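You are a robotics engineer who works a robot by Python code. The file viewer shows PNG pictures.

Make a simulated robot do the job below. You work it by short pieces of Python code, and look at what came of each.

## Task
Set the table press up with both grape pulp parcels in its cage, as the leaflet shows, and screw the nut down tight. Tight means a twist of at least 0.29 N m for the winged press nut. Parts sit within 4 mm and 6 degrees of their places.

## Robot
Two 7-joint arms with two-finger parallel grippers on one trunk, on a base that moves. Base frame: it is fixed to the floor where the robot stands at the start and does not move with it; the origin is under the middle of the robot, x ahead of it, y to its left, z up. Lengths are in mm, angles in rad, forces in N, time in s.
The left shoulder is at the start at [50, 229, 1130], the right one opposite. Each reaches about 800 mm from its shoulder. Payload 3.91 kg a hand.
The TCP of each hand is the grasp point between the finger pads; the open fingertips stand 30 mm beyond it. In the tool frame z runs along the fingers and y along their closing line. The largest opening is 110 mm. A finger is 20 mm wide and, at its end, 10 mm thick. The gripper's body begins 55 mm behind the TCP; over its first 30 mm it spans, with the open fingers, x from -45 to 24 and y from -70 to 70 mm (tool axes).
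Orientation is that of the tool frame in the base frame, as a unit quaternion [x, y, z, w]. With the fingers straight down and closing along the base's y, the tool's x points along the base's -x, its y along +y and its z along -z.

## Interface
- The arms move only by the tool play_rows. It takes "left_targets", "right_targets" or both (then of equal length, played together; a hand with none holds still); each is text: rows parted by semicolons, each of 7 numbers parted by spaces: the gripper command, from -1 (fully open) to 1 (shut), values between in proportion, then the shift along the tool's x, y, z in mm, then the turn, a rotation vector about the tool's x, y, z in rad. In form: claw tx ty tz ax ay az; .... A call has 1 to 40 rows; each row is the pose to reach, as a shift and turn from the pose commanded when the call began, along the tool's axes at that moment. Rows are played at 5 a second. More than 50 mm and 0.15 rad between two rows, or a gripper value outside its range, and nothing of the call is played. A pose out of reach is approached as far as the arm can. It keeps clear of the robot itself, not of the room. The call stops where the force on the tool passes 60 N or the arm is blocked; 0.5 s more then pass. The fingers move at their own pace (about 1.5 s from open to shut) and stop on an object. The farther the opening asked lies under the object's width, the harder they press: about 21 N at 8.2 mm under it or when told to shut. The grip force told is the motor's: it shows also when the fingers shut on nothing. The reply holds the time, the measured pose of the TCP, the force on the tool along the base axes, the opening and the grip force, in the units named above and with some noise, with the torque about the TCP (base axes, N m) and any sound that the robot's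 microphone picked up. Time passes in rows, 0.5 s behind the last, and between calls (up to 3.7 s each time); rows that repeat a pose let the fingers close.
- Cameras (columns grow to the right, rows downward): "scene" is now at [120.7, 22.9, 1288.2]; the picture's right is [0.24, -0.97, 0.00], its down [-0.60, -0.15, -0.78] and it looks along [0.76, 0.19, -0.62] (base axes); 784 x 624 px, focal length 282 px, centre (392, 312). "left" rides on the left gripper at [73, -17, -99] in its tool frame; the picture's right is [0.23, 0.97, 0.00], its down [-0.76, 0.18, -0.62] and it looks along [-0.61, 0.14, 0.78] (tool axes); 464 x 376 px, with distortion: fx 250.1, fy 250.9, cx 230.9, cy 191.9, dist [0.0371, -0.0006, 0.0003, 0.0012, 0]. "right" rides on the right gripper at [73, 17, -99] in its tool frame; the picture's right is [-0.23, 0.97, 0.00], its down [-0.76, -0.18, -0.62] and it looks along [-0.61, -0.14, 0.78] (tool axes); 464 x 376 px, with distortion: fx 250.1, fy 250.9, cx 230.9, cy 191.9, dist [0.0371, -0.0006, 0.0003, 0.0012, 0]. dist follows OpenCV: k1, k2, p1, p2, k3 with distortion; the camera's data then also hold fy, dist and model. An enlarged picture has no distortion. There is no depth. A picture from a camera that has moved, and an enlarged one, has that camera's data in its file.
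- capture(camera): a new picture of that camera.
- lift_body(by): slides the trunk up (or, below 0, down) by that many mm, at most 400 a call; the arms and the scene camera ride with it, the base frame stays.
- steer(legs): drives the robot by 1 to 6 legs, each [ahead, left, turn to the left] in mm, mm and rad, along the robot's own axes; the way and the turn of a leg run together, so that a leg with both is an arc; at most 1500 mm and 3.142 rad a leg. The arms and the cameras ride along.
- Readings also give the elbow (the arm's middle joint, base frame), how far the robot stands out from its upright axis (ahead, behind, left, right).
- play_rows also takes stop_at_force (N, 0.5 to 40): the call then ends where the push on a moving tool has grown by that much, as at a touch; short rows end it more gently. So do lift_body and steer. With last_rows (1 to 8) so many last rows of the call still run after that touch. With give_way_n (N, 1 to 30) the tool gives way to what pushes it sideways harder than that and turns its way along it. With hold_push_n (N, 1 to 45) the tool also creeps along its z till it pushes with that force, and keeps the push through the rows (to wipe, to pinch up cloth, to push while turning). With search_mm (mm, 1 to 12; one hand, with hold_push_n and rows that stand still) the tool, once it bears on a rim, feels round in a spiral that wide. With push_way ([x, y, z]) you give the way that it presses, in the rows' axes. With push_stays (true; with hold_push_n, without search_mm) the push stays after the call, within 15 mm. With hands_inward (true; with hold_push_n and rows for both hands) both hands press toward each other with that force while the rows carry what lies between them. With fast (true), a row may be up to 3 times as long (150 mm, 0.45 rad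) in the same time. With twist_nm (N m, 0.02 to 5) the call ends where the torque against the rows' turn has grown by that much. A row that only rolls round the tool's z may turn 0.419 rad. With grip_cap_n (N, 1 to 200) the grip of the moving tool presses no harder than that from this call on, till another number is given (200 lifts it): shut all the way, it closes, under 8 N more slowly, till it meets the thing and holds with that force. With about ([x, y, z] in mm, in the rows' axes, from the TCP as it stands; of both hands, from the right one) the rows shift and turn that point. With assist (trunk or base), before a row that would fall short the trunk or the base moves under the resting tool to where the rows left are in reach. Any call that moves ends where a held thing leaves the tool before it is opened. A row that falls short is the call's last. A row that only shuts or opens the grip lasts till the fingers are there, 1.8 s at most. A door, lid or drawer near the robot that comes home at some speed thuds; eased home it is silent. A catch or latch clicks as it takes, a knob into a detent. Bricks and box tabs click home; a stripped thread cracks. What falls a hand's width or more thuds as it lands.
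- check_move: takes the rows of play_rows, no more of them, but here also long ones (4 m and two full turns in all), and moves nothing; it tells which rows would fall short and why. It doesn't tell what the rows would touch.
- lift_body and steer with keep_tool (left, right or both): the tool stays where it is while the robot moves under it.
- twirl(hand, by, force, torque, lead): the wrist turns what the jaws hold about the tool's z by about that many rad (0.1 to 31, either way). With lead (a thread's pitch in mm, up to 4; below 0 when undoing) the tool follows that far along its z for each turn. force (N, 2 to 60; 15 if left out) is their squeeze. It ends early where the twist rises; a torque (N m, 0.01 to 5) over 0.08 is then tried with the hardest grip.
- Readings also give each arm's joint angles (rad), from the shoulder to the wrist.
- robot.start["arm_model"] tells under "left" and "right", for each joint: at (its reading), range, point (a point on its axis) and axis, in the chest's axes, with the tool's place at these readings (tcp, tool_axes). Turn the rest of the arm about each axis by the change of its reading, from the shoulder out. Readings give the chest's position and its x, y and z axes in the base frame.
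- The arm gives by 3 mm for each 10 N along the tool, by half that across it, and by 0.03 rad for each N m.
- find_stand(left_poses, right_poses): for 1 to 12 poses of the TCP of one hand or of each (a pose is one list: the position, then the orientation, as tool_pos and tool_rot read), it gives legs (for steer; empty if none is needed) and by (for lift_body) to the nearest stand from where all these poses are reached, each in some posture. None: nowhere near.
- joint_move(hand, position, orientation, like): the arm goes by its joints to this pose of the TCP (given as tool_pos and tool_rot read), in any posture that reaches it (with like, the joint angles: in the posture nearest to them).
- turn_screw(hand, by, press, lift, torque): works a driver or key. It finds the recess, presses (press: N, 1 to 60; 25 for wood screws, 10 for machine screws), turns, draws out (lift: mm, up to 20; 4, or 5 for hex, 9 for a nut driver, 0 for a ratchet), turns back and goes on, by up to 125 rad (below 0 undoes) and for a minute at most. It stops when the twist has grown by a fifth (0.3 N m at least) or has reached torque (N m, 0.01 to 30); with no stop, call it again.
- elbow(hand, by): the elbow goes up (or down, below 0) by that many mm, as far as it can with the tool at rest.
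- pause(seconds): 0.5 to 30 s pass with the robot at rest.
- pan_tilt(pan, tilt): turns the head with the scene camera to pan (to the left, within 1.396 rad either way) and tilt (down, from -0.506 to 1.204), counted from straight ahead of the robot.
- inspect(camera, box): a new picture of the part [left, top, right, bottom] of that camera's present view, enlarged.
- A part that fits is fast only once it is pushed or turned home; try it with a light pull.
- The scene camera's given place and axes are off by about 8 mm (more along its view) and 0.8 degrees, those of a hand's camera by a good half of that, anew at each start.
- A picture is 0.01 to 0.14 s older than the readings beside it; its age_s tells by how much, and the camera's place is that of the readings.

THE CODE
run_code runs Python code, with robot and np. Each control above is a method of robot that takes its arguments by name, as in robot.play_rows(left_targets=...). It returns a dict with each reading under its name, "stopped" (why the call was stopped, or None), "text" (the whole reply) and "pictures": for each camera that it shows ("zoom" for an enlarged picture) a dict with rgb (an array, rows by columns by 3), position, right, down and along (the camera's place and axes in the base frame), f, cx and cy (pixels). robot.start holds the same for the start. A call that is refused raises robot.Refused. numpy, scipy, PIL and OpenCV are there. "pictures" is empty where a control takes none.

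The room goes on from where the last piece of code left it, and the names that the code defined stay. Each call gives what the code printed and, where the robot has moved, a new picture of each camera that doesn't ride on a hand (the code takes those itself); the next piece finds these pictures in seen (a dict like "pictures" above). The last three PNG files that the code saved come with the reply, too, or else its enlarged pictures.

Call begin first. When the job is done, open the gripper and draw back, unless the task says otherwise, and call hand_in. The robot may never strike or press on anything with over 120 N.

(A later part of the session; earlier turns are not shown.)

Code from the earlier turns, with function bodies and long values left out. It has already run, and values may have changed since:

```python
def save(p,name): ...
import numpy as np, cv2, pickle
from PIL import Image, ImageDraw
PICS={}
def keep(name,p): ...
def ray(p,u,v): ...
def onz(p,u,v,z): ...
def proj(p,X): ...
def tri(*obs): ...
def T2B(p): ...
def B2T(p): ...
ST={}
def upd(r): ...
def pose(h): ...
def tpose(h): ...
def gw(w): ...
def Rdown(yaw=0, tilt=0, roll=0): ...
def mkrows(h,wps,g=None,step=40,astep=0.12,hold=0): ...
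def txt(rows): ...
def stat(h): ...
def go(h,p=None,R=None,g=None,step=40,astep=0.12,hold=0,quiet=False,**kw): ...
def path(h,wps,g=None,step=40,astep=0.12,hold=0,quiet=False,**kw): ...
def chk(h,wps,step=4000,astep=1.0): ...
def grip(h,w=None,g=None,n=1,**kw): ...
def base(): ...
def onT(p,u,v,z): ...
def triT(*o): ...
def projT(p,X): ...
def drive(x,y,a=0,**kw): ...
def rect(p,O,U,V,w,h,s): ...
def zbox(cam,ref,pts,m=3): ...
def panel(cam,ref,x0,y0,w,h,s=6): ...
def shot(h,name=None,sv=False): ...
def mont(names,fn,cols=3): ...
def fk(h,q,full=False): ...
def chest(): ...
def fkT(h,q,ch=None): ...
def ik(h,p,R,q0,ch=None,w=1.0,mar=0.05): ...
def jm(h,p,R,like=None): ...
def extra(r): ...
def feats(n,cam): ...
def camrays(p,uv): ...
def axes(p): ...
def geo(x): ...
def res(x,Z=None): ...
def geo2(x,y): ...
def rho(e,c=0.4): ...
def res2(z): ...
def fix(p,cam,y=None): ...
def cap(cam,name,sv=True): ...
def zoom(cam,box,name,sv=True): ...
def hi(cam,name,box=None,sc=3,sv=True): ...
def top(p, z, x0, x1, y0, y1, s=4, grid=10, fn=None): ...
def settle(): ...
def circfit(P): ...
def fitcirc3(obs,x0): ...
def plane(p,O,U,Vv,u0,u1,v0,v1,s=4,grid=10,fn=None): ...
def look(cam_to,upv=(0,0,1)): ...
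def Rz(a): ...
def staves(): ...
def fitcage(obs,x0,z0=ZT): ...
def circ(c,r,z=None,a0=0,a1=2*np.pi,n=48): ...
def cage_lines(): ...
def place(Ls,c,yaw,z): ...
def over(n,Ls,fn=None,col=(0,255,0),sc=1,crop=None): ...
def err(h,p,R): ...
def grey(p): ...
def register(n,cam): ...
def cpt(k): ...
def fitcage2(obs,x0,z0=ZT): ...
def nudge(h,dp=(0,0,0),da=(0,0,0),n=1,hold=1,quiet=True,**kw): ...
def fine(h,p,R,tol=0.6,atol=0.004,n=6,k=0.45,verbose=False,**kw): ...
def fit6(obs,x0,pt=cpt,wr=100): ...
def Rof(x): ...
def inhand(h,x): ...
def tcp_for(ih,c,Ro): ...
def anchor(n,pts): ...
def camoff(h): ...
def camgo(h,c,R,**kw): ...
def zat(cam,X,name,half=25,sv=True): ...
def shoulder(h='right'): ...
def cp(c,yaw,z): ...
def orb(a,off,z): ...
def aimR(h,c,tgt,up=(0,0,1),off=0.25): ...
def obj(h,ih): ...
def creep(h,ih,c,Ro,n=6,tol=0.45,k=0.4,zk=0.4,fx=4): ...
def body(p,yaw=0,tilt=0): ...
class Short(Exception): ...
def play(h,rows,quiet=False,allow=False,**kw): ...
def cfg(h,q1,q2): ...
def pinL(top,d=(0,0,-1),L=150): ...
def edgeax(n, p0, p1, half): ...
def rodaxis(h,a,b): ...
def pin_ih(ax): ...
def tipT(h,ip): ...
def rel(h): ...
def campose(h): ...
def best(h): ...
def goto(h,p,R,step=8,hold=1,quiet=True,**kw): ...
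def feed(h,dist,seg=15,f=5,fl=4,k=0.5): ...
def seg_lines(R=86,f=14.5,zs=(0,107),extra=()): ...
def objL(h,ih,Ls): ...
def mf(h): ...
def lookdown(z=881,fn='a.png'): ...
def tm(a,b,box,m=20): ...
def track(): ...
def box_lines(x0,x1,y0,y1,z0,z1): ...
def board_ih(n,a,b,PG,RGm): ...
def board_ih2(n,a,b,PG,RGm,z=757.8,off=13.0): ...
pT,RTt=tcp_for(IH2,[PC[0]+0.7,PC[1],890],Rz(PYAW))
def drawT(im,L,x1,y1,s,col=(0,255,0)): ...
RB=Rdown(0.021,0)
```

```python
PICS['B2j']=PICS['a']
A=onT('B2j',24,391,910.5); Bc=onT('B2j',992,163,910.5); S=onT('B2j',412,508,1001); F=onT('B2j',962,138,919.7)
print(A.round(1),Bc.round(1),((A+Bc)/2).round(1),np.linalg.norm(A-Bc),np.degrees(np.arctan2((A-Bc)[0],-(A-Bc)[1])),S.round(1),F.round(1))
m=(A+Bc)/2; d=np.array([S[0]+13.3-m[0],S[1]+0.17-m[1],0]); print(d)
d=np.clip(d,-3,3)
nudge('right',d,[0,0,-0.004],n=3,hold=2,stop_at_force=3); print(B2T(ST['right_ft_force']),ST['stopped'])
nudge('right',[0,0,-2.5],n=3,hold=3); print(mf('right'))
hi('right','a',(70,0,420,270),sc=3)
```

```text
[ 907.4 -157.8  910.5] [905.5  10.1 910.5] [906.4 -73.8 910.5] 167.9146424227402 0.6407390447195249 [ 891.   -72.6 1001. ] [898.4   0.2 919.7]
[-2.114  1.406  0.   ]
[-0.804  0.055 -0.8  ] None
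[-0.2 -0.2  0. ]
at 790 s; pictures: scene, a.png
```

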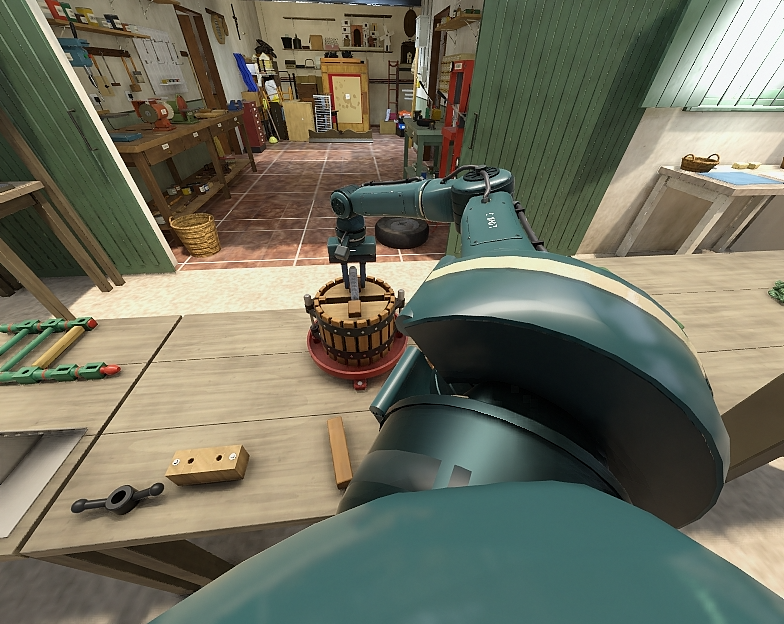

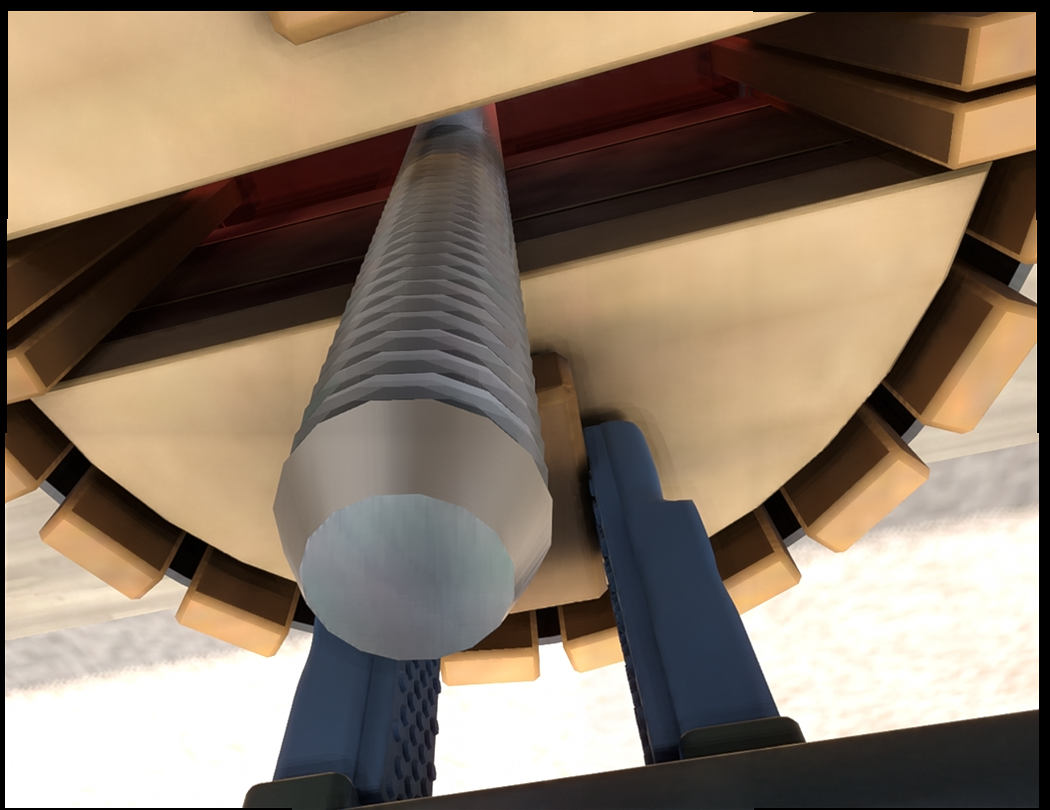

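```python
A=onT('a',24,391,908.5); Bc=onT('a',992,163,908.5); S=onT('a',407,577,1001); print(((A+Bc)/2).round(1),S.round(1))
grip('right',34,n=2); grip('right',50,n=2)
nudge('right',[0,0,30],n=4,hold=0,stop_at_force=5)
go('right',[945,-72,1075],RB,quiet=True)
def lookdown2(z=908,fn='a.png',cx=875):
    camgo('right',[cx,-72,1235],Rdown(0.25,-0.3),g=-1,hold=2,quiet=True); hi('right','K6',(150,10,350,195),sc=5,sv=False)
    top('K6',z,780,1005,-200,55,s=4.5,fn=fn)
lookdown2(908,cx=865); base()
```

```text
[902.  -72.7 908.5] [ 891.1  -73.2 1001. ]
right t 790.7 p [938.7 -71.8 944.7] z [ 0.001  0.008 -1.   ] yaw 0.011 w 33.6 gf 0.1 F [-0.   0.8  0.3] M [-0.02 -0.01 -0.01] stop: None
right t 791.9 p [938.7 -71.7 944.6] z [ 0.001  0.008 -1.   ] yaw 0.011 w 50.5 gf 0.0 F [ 0.2  0.5 -0.5] M [ 0.03 -0.03 -0.02] stop: None
base T [ 214.9 -113.5] hd 0.998 chest z 1188.6 out [501.0, 295.0, 571.0, 648.0] travel [-409.0, 94.0] elb [-126.  297. 1267.] [ 733. -243. 1243.]
at 796 s; pictures: scene, a.png
```

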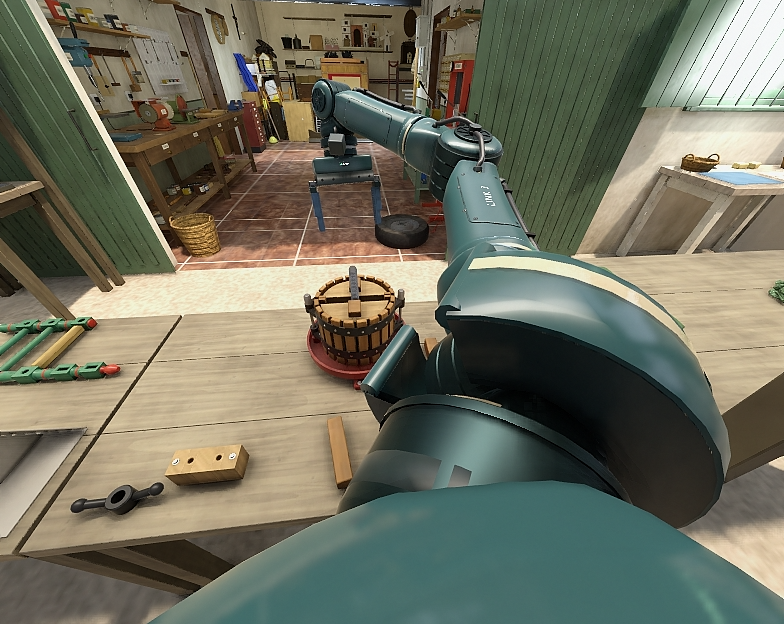

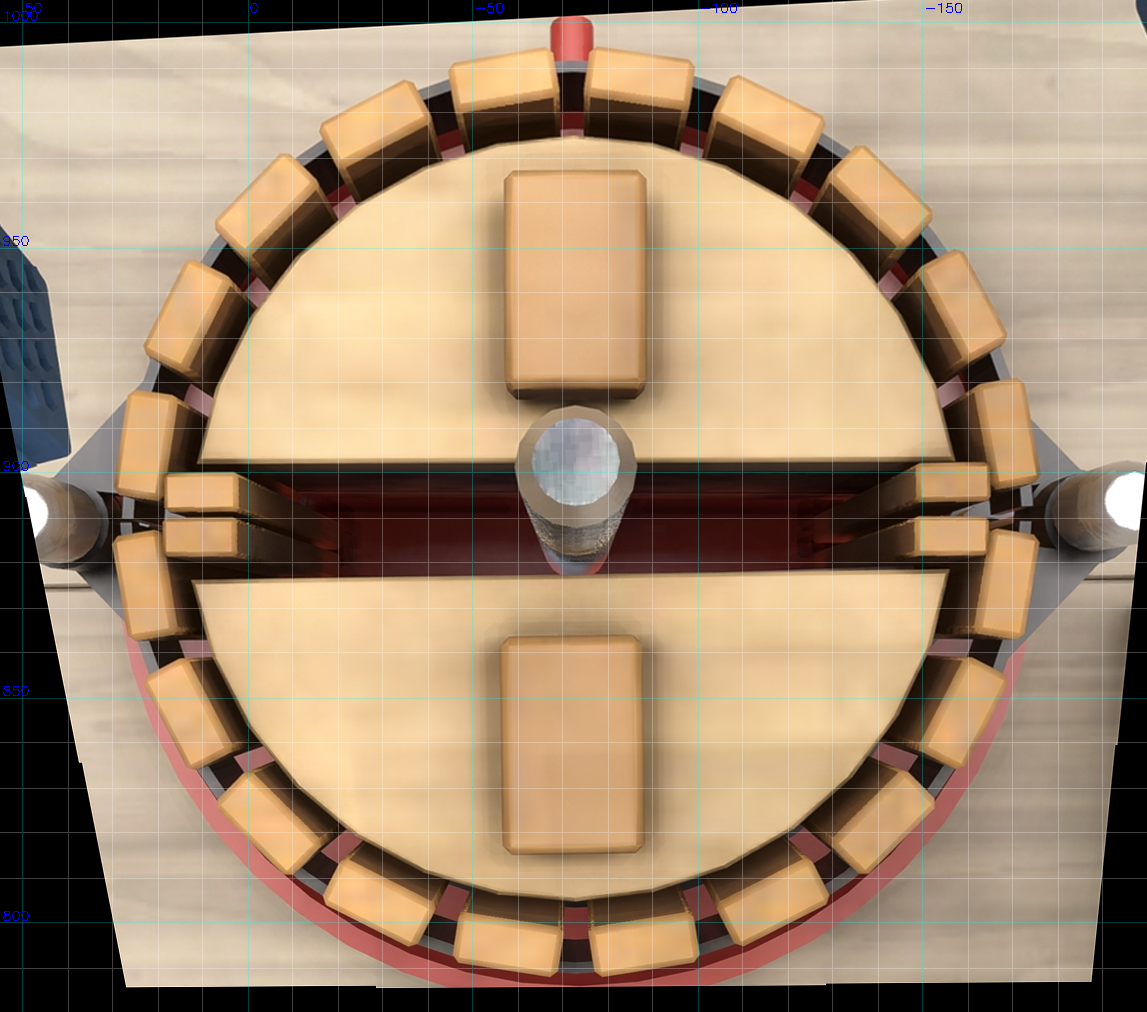

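```python
R0_=Rdown(0,0)
path('right',[([900,-100,1100],R0_),([900,-260,1040],R0_)],g=-1,quiet=True); base(); print(ST['right_joint angles'])
r=upd(robot.elbow(hand='right',by=120)); base(); print(ST['right_joint angles'])
go('right',[860,-290,930],R0_,hold=2); base(); print(ST['right_joint angles'])
hi('right','Ba',(100,0,380,240),sc=4)
top('Ba',767.5,720,900,-330,-230,s=6,fn='a.png')
```

```text
base T [ 214.9 -113.5] hd 0.998 chest z 1186.1 out [414.0, 295.0, 571.0, 705.0] travel [-409.0, 94.0] elb [-125.  298. 1265.] [ 651. -413. 1145.]
[2.073, 1.88, -1.751, 1.515, 1.401, -1.862, 0.616]
base T [ 214.9 -113.5] hd 0.998 chest z 1190.9 out [415.0, 295.0, 572.0, 705.0] travel [-409.0, 94.0] elb [-125.  296. 1268.] [ 640. -414. 1267.]
[0.834, 1.965, -1.038, 1.515, 1.843, -1.429, 0.595]
right t 801.6 p [ 862.1 -288.2  929.2] z [-0.002  0.    -1.   ] yaw -0.003 w 110.0 gf 0.0 F [-0.9 -0.6 -0.2] M [ 0.02 -0.    0.01] stop: None
base T [ 214.9 -113.5] hd 0.998 chest z 1190.9 out [414.0, 295.0, 572.0, 689.0] travel [-409.0, 94.0] elb [-125.  296. 1268.] [ 637. -418. 1268.]
[0.831, 1.995, -1.41, 1.646, 1.854, -1.038, 0.6]
at 802 s; pictures: scene, Ba.png, a.png
```

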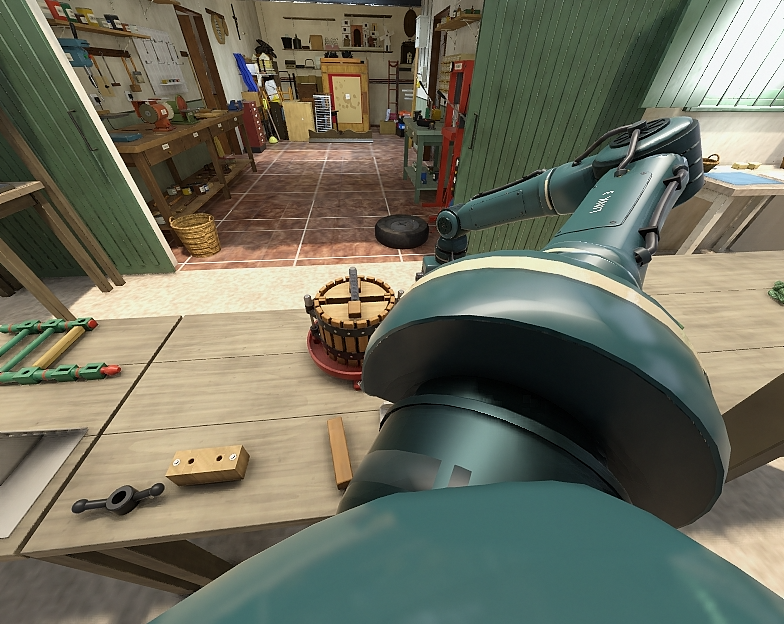

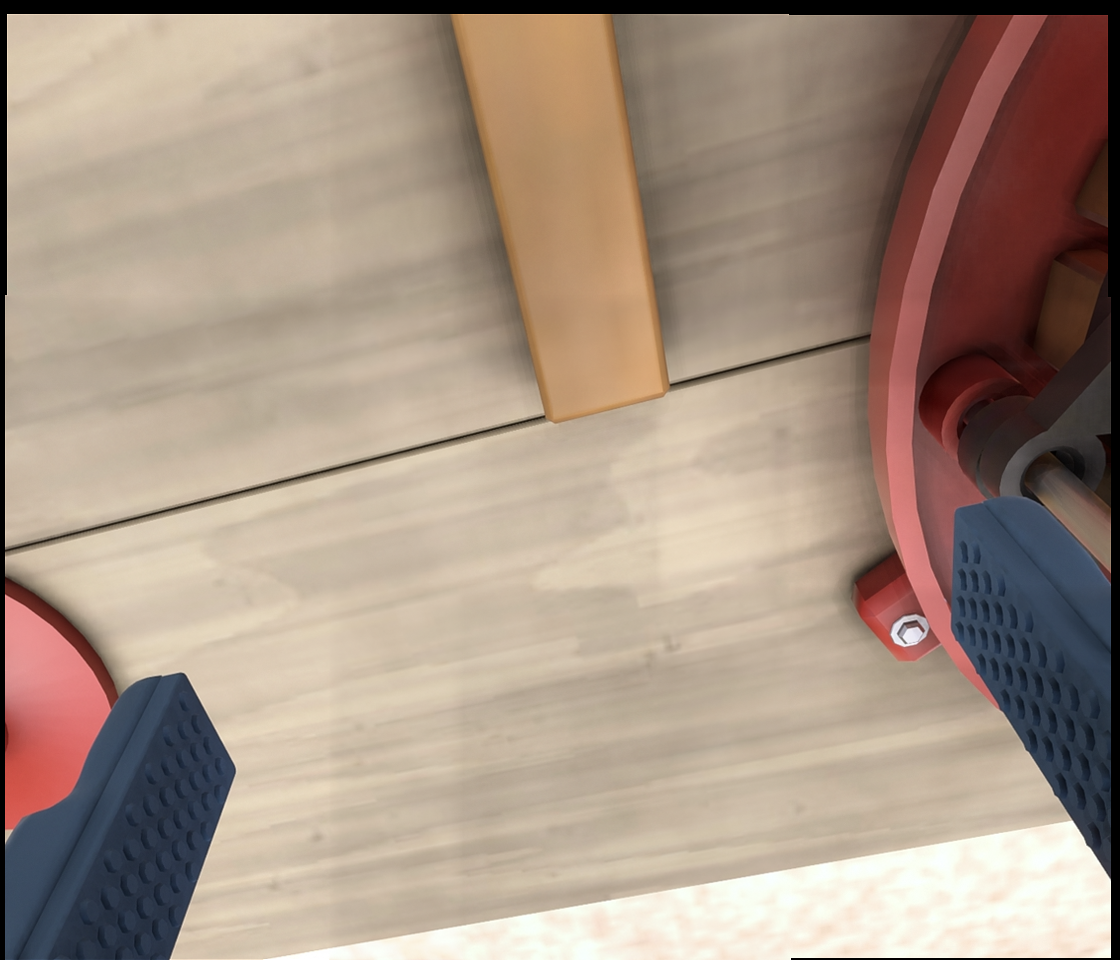

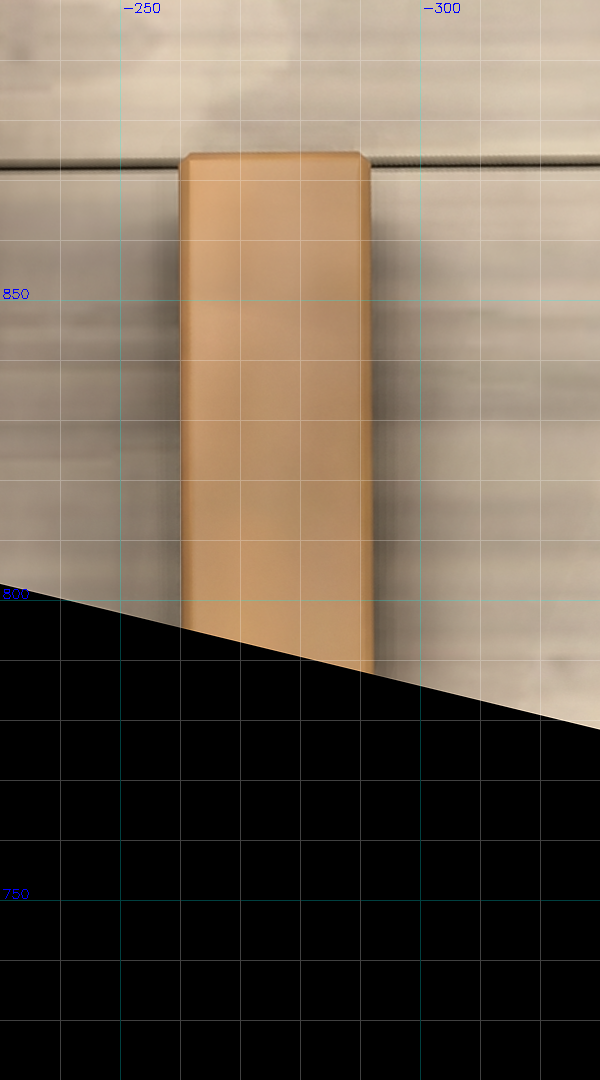

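```python
grip('right',52,n=3)
go('right',[780,-300,870],R0_,hold=3); base()
hi('right','Bb',(130,0,380,230),sc=4)
top('Bb',767.5,720,900,-330,-230,s=6,fn='a.png')
```

```text
right t 803.2 p [ 862.5 -288.3  928.8] z [-0.002  0.    -1.   ] yaw -0.003 w 51.7 gf 0.1 F [ 0.1  0.4 -0.2] M [ 0.01 -0.   -0.01] stop: None
right t 804.7 p [ 782.4 -300.3  870.1] z [-0.002  0.    -1.   ] yaw -0.003 w 51.7 gf 0.0 F [ 0.9  0.1 -0.2] M [ 0.01 -0.01 -0.02] stop: None
base T [ 214.9 -113.5] hd 0.998 chest z 1190.9 out [414.0, 295.0, 572.0, 629.0] travel [-409.0, 94.0] elb [-125.  296. 1268.] [ 624. -424. 1282.]
at 805 s; pictures: scene, Bb.png, a.png
```

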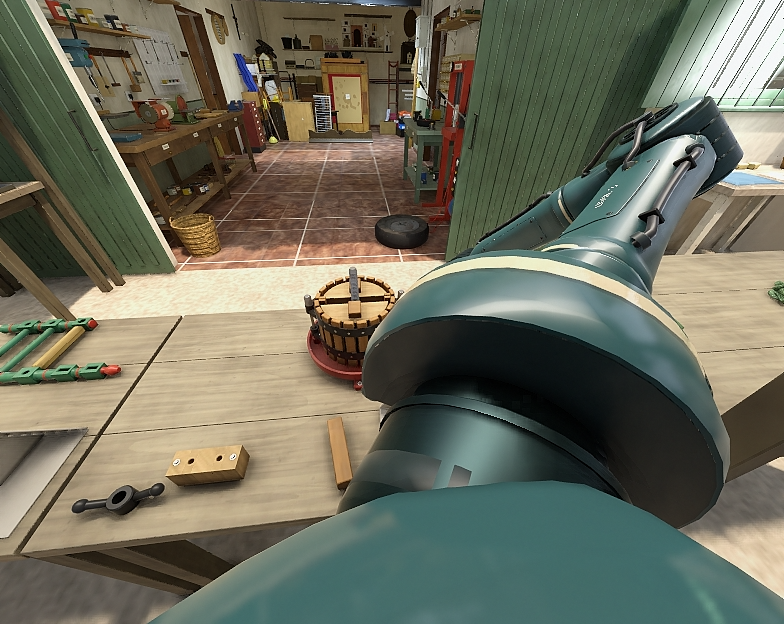

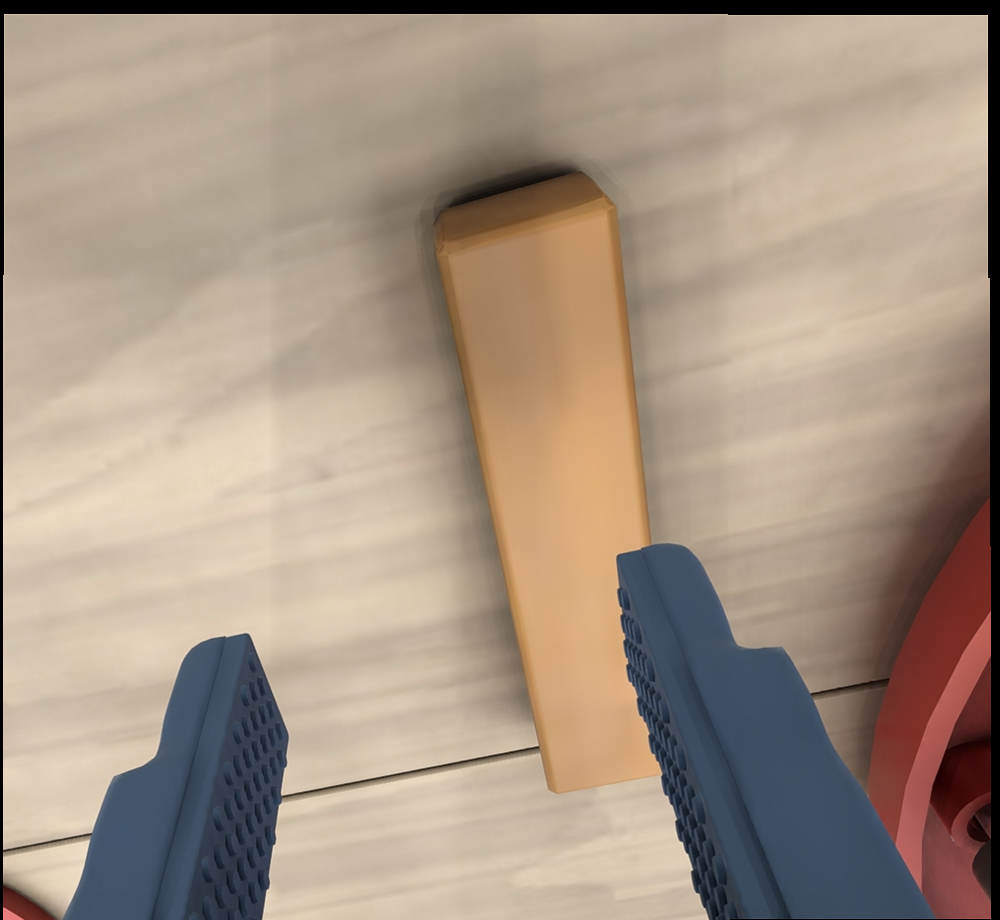

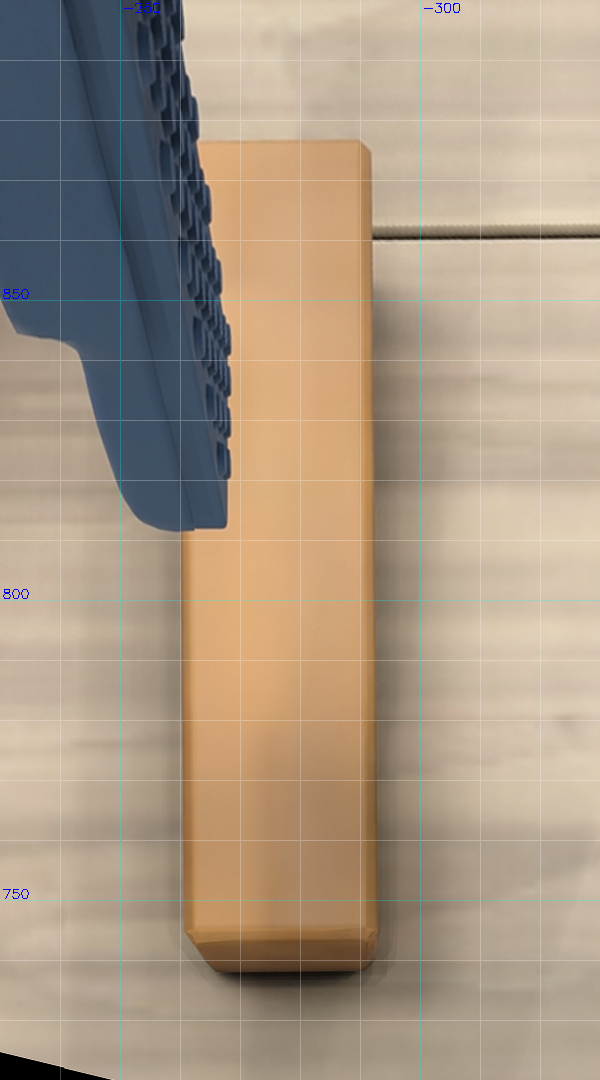

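```python
print(triT(('Ba',555,423),('Bb',556,793)))
RK=Rdown(0.005,0)
go('right',[835,-276,825],RK,g=gw(6),step=20,hold=4)
r=nudge('right',[0,0,-30],n=15,hold=1,stop_at_force=3); print(best('right')[0].round(1),r['stopped'])
nudge('right',hold=3); print(mf('right'),best('right')[0].round(1))
hi('right','Bc',(130,0,380,230),sc=4)
nudge('right',[0,0,6],hold=1)
```

```text
(array([ 873.624, -289.661,  770.776]), [0.2, 0.2])
right t 806.4 p [ 831.2 -277.8  822.1] z [ 0.006 -0.001 -1.   ] yaw 0.005 w 5.5 gf 0.1 F [-0.3 -0.  -0.2] M [ 0.03 -0.02  0.  ] stop: None
right t 809.8 p [ 833.7 -276.4  801.6] z [ 0.006 -0.001 -1.   ] yaw 0.005 w 5.5 gf 0.7 F [0.7 0.5 0.7] M [0.01 0.03 0.03] stop: stopped in row 14 (right hand): the force on the tool changed by as much as was asked; the commanded pose now lies on the row's line, as far along as the tool got
  >> stopped in row 14 (right hand): the force on the tool changed by as much as was asked; the commanded pose now lies on the row's line, as far along as the tool got
[ 833.  -276.9  801.7] stopped in row 14 (right hand): the force on the tool changed by as much as was asked; the commanded pose now lies on the row's line, as far along as the tool got
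[-0.2  0.   0.2] [ 833.1 -277.   801.8]
at 811 s; pictures: scene, Bc.png
```

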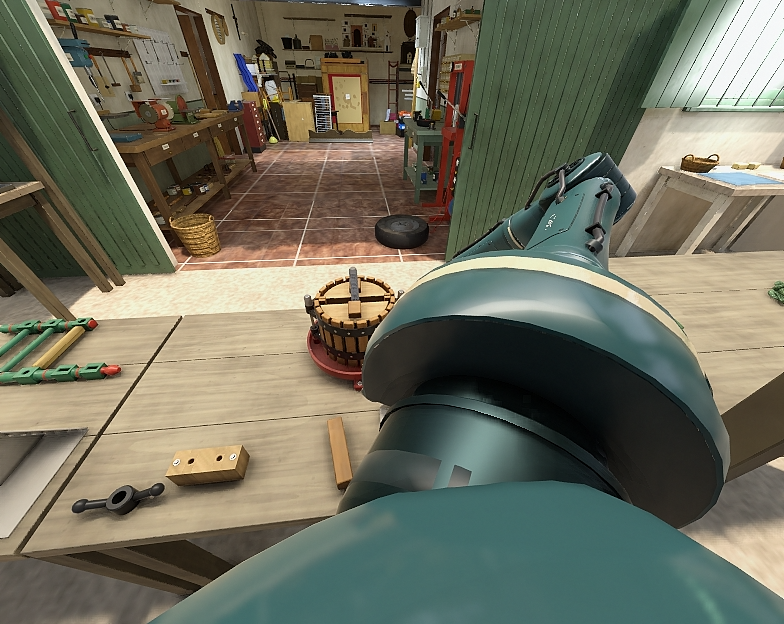

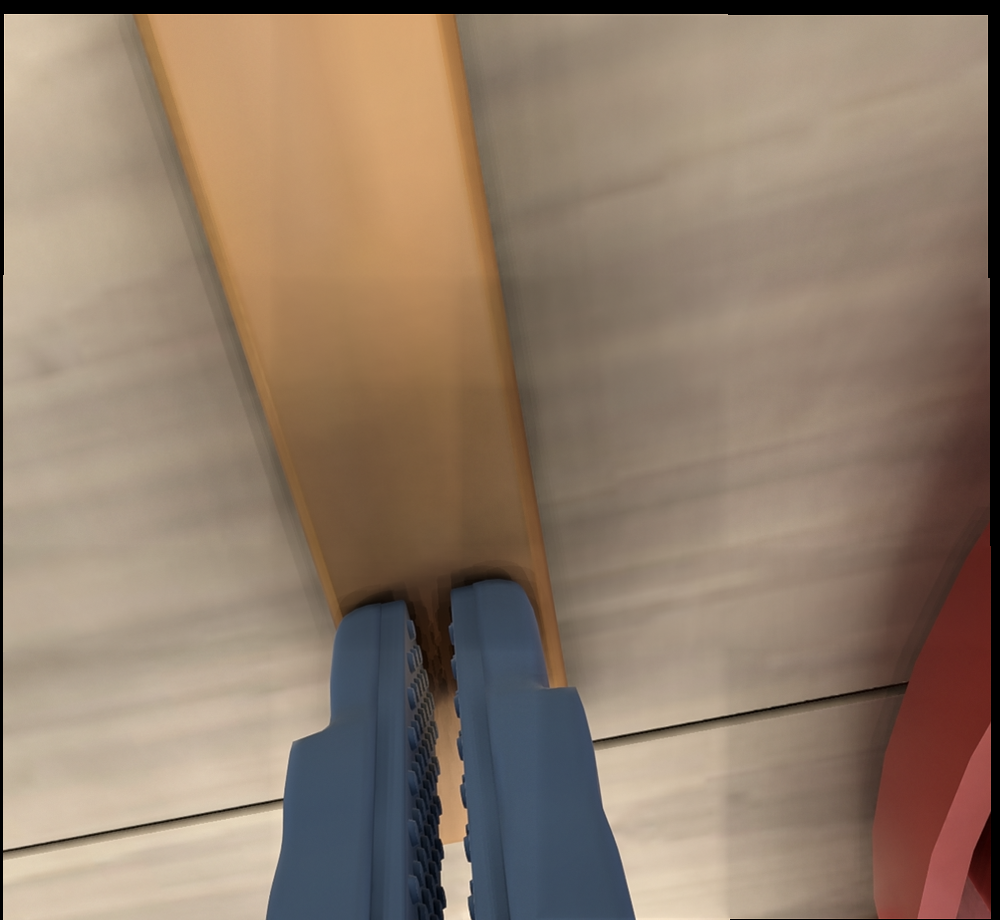

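```python
grip('right',48,n=2)
nudge('right',[1.2,0.6,-16.5],n=5,hold=2,stop_at_force=3); print(best('right')[0].round(1),ST['stopped'])
hi('right','Bd',(130,0,380,230),sc=4)
import glob,os
print(sorted(glob.glob('*.png'),key=os.path.getmtime)); print(list(PICS))
```

```text
right t 812.4 p [ 831.4 -276.1  809.2] z [ 0.006 -0.001 -1.   ] yaw 0.005 w 48.1 gf 0.1 F [0.  0.2 0.6] M [-0.01  0.   -0.02] stop: None
[ 832.6 -276.5  790.2] None
['sl.png', 'sr.png', 's1.png', 'l0.png', 'r0.png', 'sd.png', 'l1.png', 'l2.png', 's2.png', 'r1.png', 'r2.png', 'r2z.png', 'leaf.png', 'p3.png', 'r3.png', 'p1.png', 'p2.png', 's3.png', 's4.png', 'A1.png', 'A2.png', 'A3.png', 'B1.png', 'B2.png', 'P1.png', 'P2.png', 'P3.png', 'Q1.png', 'H1.png', 'H2.png', 'H3.png', 'A4.png', 'A5.png', 'A6.png', 'A7.png', 'A8.png', 'D1.png', 'D2.png', 'E1.png', 'B3.png', 'B4.png', 'F2.png', 'F3.png', 'F1.png', 'G1.png', 'G2.png', 'G3.png', 'K1.png', 'K2.png', 'c.png', 'K5.png', 'K7.png', 'K8.png', 'T0.png', 'L1.png', 'L2.png', 'm.png', 's0.png', 'B2a.png', 'b.png', 'B2b.png', 'B2c.png', 'B2e.png', 'B2f.png', 'B2h.png', 'S1.png', 'Ba.png', 'Bb.png', 'a.png', 'Bc.png', 'Bd.png']
['s0', 'sl', 'sr', 's1', 'l0', 'r0', 'sd', 'l1', 'l2', 's2', 'r1', 'r2', 'r2z', 'r3', 'rc0', 'rc1', 'rc2', 'rc3', 'rc4', 'rc5', 'rc6', 'rc7', 'rc8', 'lc0', 'lc1', 'lc2', 'lc3', 'lc4', 'lc5', 'lc6', 'lc7', 'lc8', 's3', 'lc9', 'lc10', 'lc11', 'lc12', 'lc13', 'lc14', 'lc15', 'lc16', 'lc17', 's4', 'A1', 'A2', 'A3', 'B1', 'B2', 'P1', 'P2', 'P3', 'Q1', 'g0', 'g1', 'g2', 'H1', 'H2', 'H3', 'a', 'A4', 's5', 'A5', 'r5', 'A6', 'A7', 'A8', 'D1', 'D2', 'E1', '_t', 'E2', 'B3', 'B4', 'F1', 'F2', 'F3', 'G1', 'G2', 'G3', 'K1', 'K2', 'K3', 'K4', 'K5', 'K6', 'K7', 'K8', 'T0', 'T1', 'L1', 'L2', 'L3', 'L4', 'B2a', 'B2b', 'B2c', 'B2d', 'B2e', 'B2f', 'S1', 'B2g',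 'B2h', 'B2i', 'B2j', 'Ba', 'Bb', 'Bc', 'Bd']
at 814 s; pictures: scene, Bd.png
```

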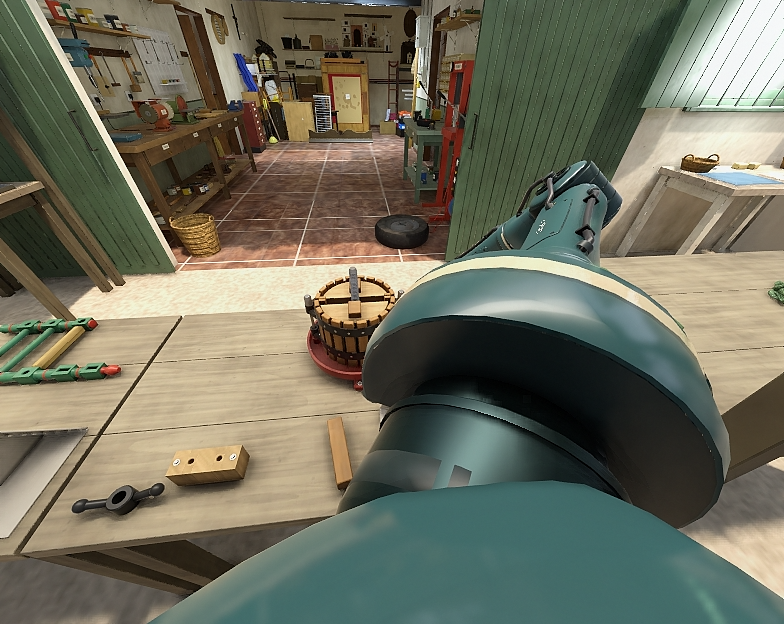

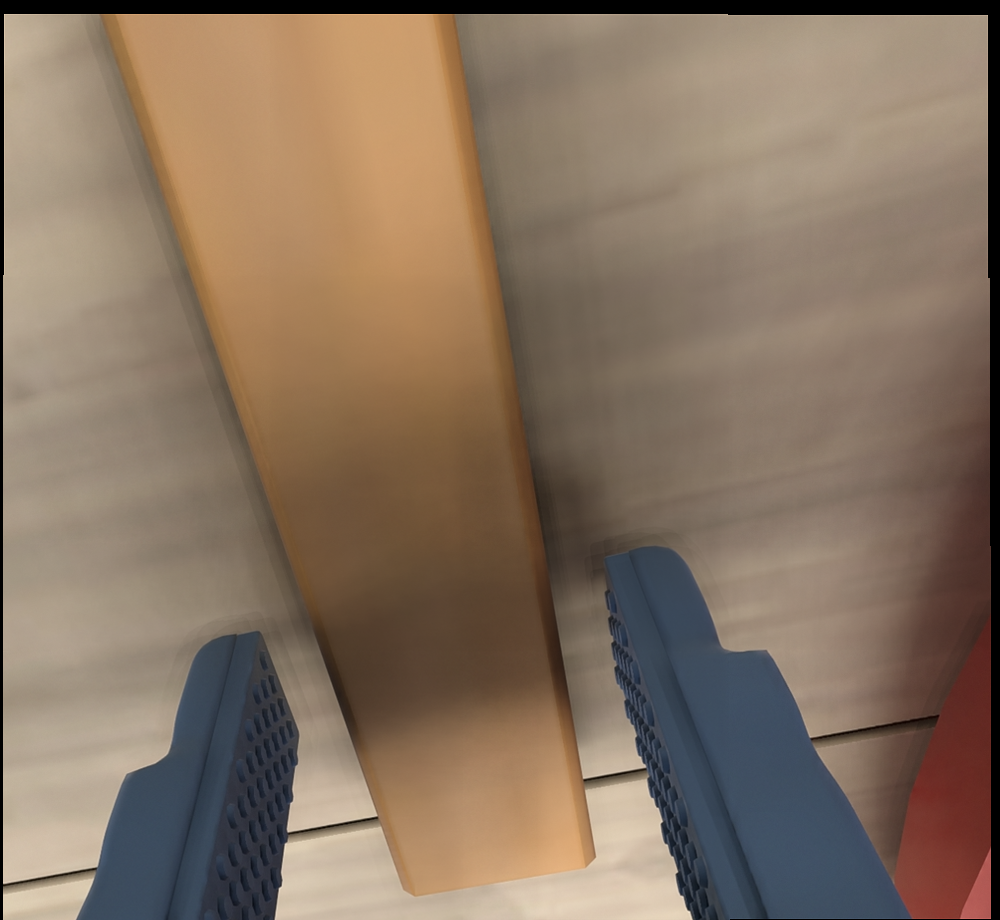

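View leaf.png

```text
The path leaf.png is not an absolute path, it should start with `/`. Maybe you meant /leaf.png?
```

```python
nudge('right',[1.5,0,0.5],hold=1)
grip('right',36,n=2); grip('right',g=1,n=2); nudge('right',hold=3); print(mf('right'))
PG,RGm=best('right'); print(PG.round(1))
hi('right','Be',(130,0,380,240),sc=3,sv=False)
nudge('right',[0,0,30],n=5,hold=3); print(mf('right'),ST['right_grip_width'])
hi('right','Bf',(130,0,380,240),sc=3,sv=False)
Image.fromarray(np.hstack([PICS['Be']['rgb'],PICS['Bf']['rgb']])).save('a.png')
Image.open('leaf.png').save('b.png'); print(os.getcwd())
```

```text
right t 815.4 p [ 836.  -276.9  790.8] z [ 0.006 -0.001 -1.   ] yaw 0.005 w 35.9 gf 0.0 F [ 0.1 -0.5  0.4] M [-0.04  0.02  0.02] stop: None
right t 816.2 p [ 836.  -276.9  790.9] z [ 0.006 -0.001 -1.   ] yaw 0.005 w 31.5 gf 20.8 F [ 0.7  0.2 -1. ] M [-0.02 -0.03  0.  ] stop: None
[0.2 0.2 0. ]
[ 835.1 -277.4  790.5]
[ 0.1  0.1 -0.9] 31.5
/workdir/runs/start0
at 819 s; pictures: scene, a.png, b.png
```

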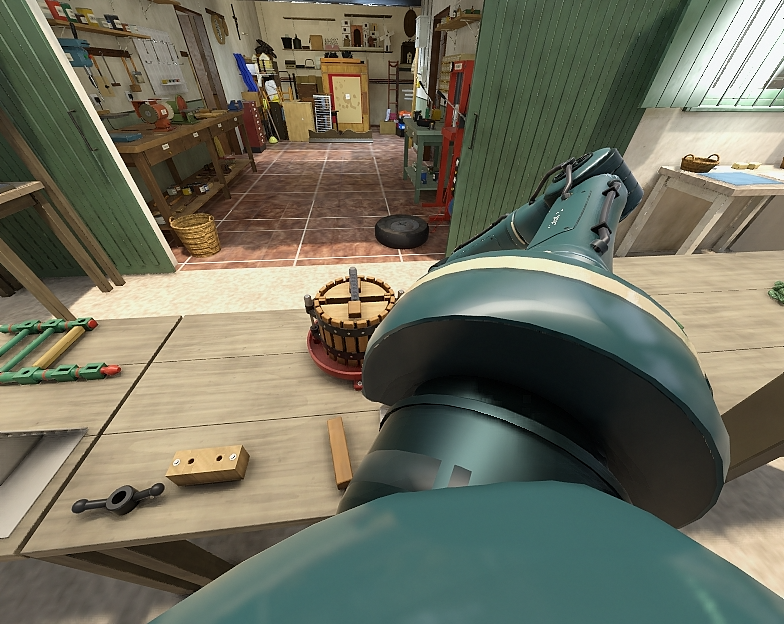

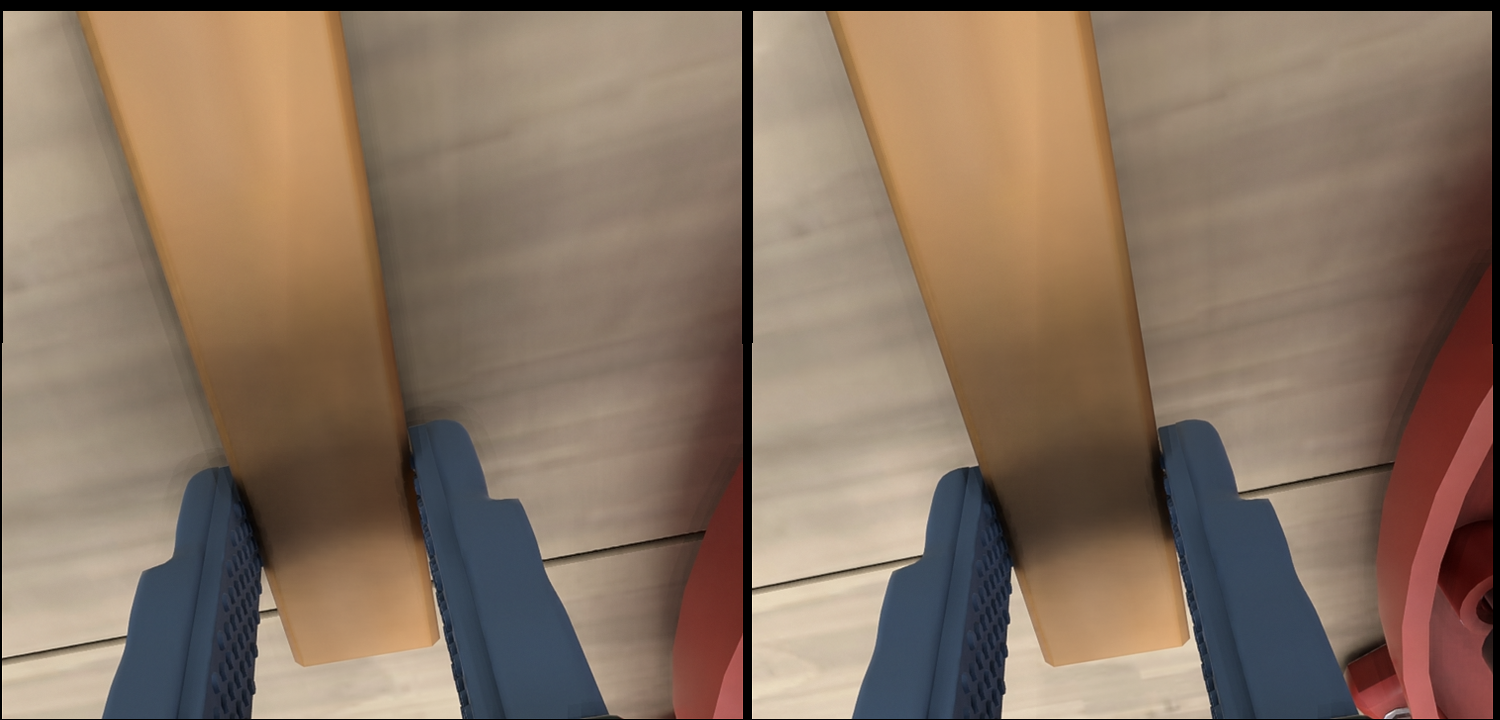

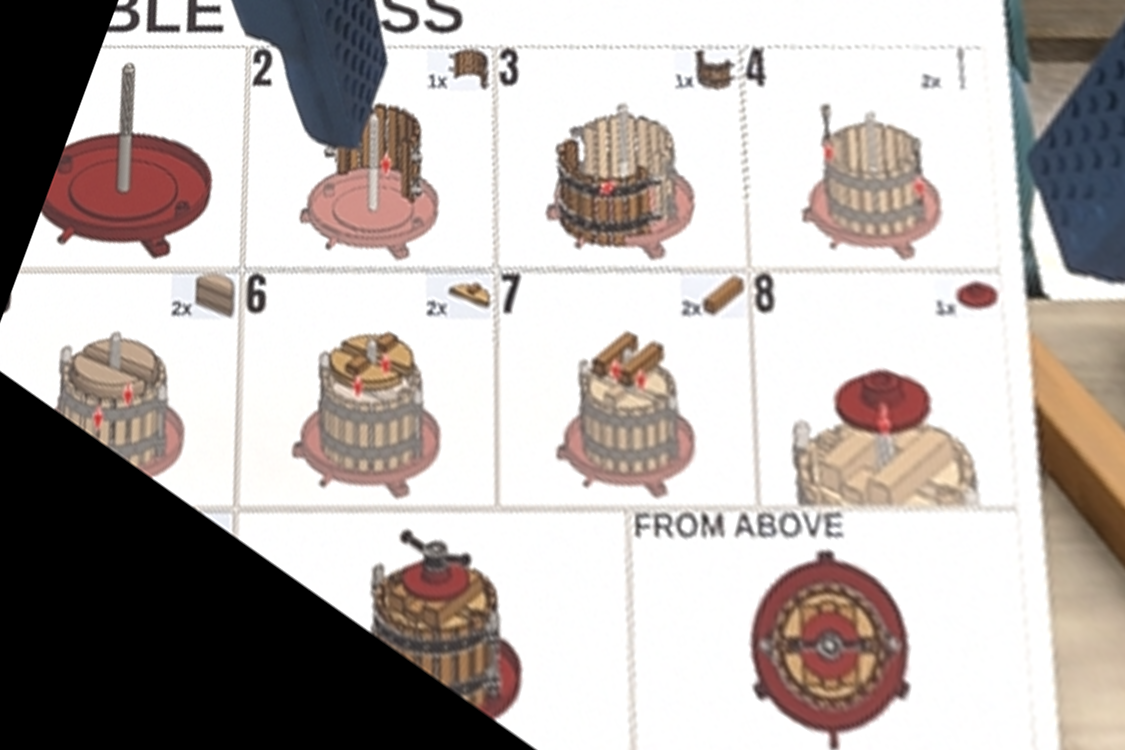

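```python
for n in ['p1','p2','p3','r2z','r3']: print(n,Image.open(n+'.png').size)
Image.open('p1.png').save('a.png'); Image.open('p2.png').save('b.png'); Image.open('p3.png').save('c.png')
```

```text
p1 (1296, 570)
p2 (1320, 630)
p3 (1296, 600)
r2z (464, 380)
r3 (464, 376)
at 819 s; pictures: a.png, b.png, c.png
```

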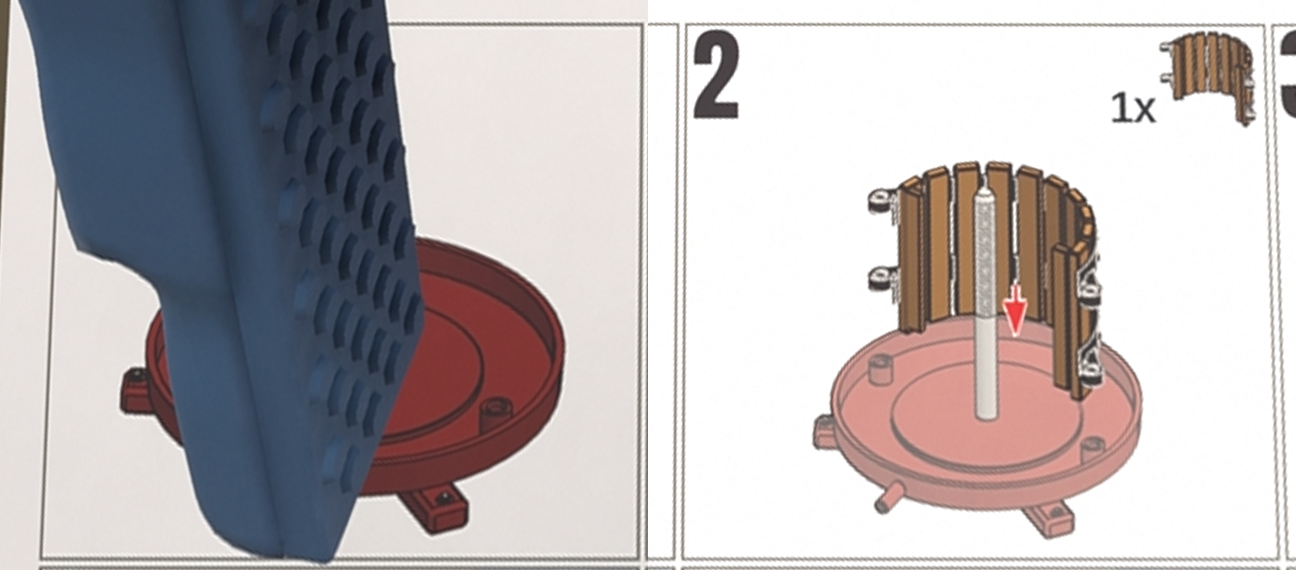

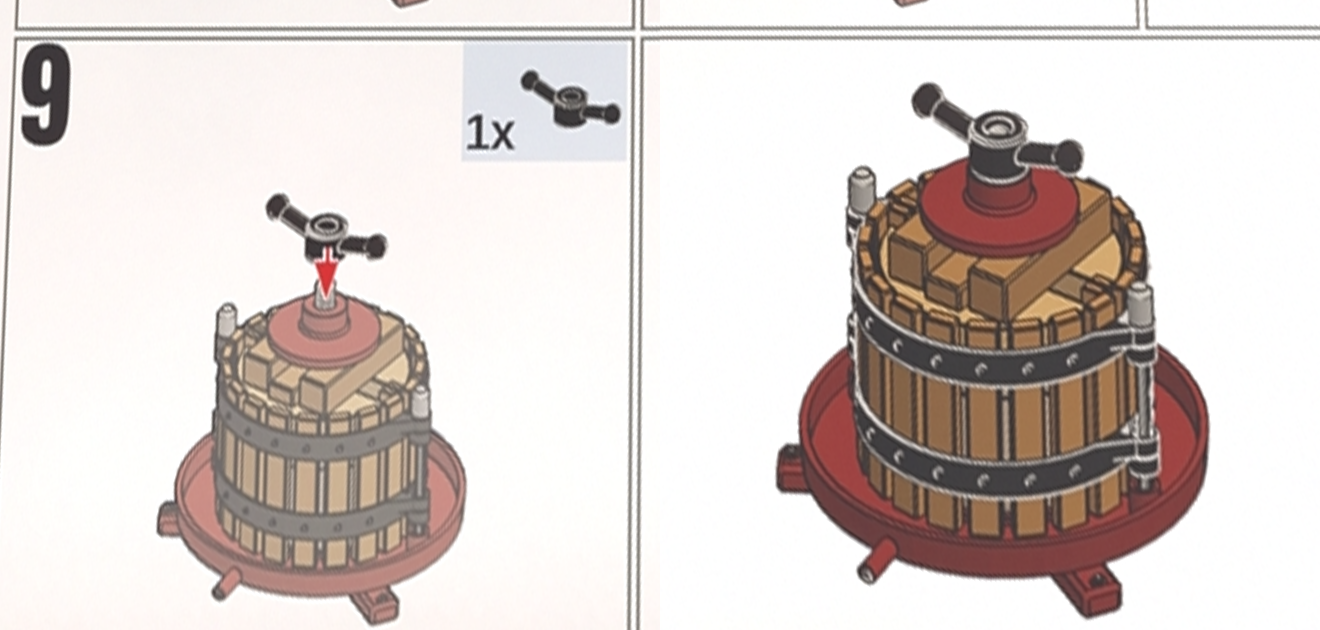

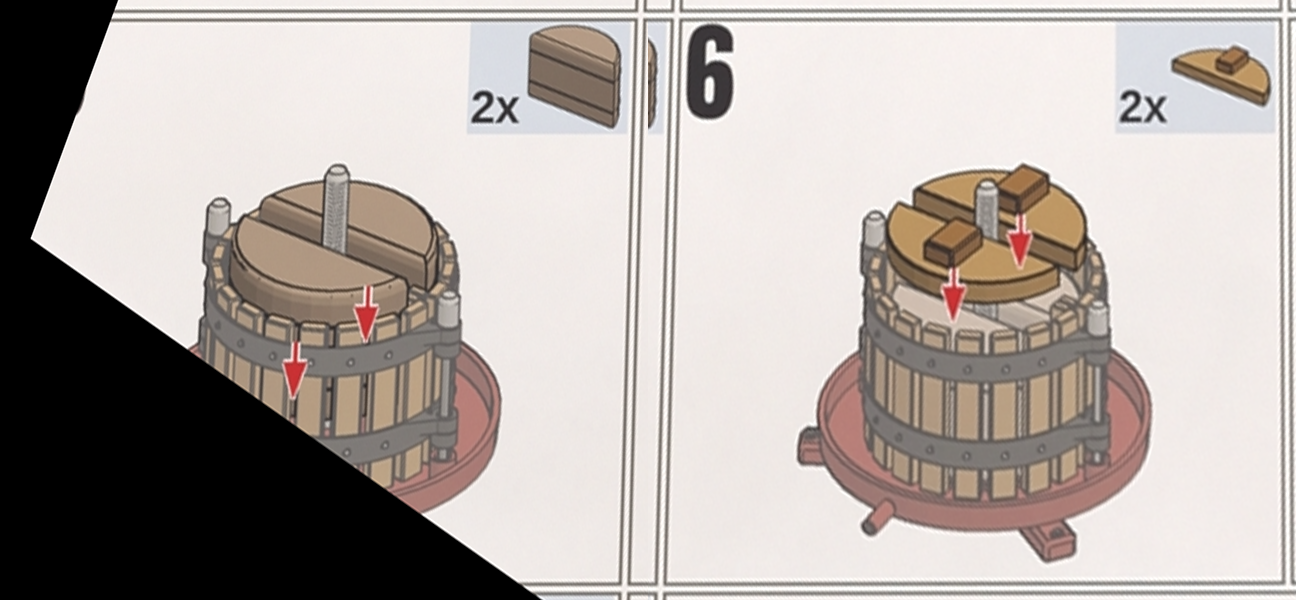

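```python
im=np.array(Image.open('p2.png'))
c=cv2.resize(im[140:360,830:1180],None,fx=4,fy=4,interpolation=cv2.INTER_CUBIC)
Image.fromarray(c).save('a.png')
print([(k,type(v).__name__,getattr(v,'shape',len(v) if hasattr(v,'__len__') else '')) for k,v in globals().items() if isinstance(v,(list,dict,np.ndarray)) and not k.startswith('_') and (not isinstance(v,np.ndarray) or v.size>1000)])
```

```text
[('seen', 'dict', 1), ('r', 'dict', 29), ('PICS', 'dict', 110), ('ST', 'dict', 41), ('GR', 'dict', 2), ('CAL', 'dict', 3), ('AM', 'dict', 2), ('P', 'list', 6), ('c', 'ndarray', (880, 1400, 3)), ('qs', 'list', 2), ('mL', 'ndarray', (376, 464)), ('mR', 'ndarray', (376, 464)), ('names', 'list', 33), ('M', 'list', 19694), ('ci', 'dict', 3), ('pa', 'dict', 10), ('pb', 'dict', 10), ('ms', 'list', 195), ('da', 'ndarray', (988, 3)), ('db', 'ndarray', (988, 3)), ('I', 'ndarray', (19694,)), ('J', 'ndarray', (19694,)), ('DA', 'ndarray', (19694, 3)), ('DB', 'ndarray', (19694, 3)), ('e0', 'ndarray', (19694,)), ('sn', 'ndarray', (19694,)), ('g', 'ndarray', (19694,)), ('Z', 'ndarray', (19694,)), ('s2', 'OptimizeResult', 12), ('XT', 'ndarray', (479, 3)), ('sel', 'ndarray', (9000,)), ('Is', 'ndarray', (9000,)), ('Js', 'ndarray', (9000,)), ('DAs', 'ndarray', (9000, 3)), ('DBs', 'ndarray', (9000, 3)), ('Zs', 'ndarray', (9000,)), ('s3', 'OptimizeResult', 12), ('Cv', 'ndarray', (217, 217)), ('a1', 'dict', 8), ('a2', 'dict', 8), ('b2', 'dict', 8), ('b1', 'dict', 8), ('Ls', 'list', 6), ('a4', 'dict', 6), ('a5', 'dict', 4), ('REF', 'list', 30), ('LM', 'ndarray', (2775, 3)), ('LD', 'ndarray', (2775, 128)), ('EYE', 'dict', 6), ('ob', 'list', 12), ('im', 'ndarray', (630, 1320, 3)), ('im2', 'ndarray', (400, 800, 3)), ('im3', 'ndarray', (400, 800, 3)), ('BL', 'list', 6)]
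at 819 s; pictures: a.png
```

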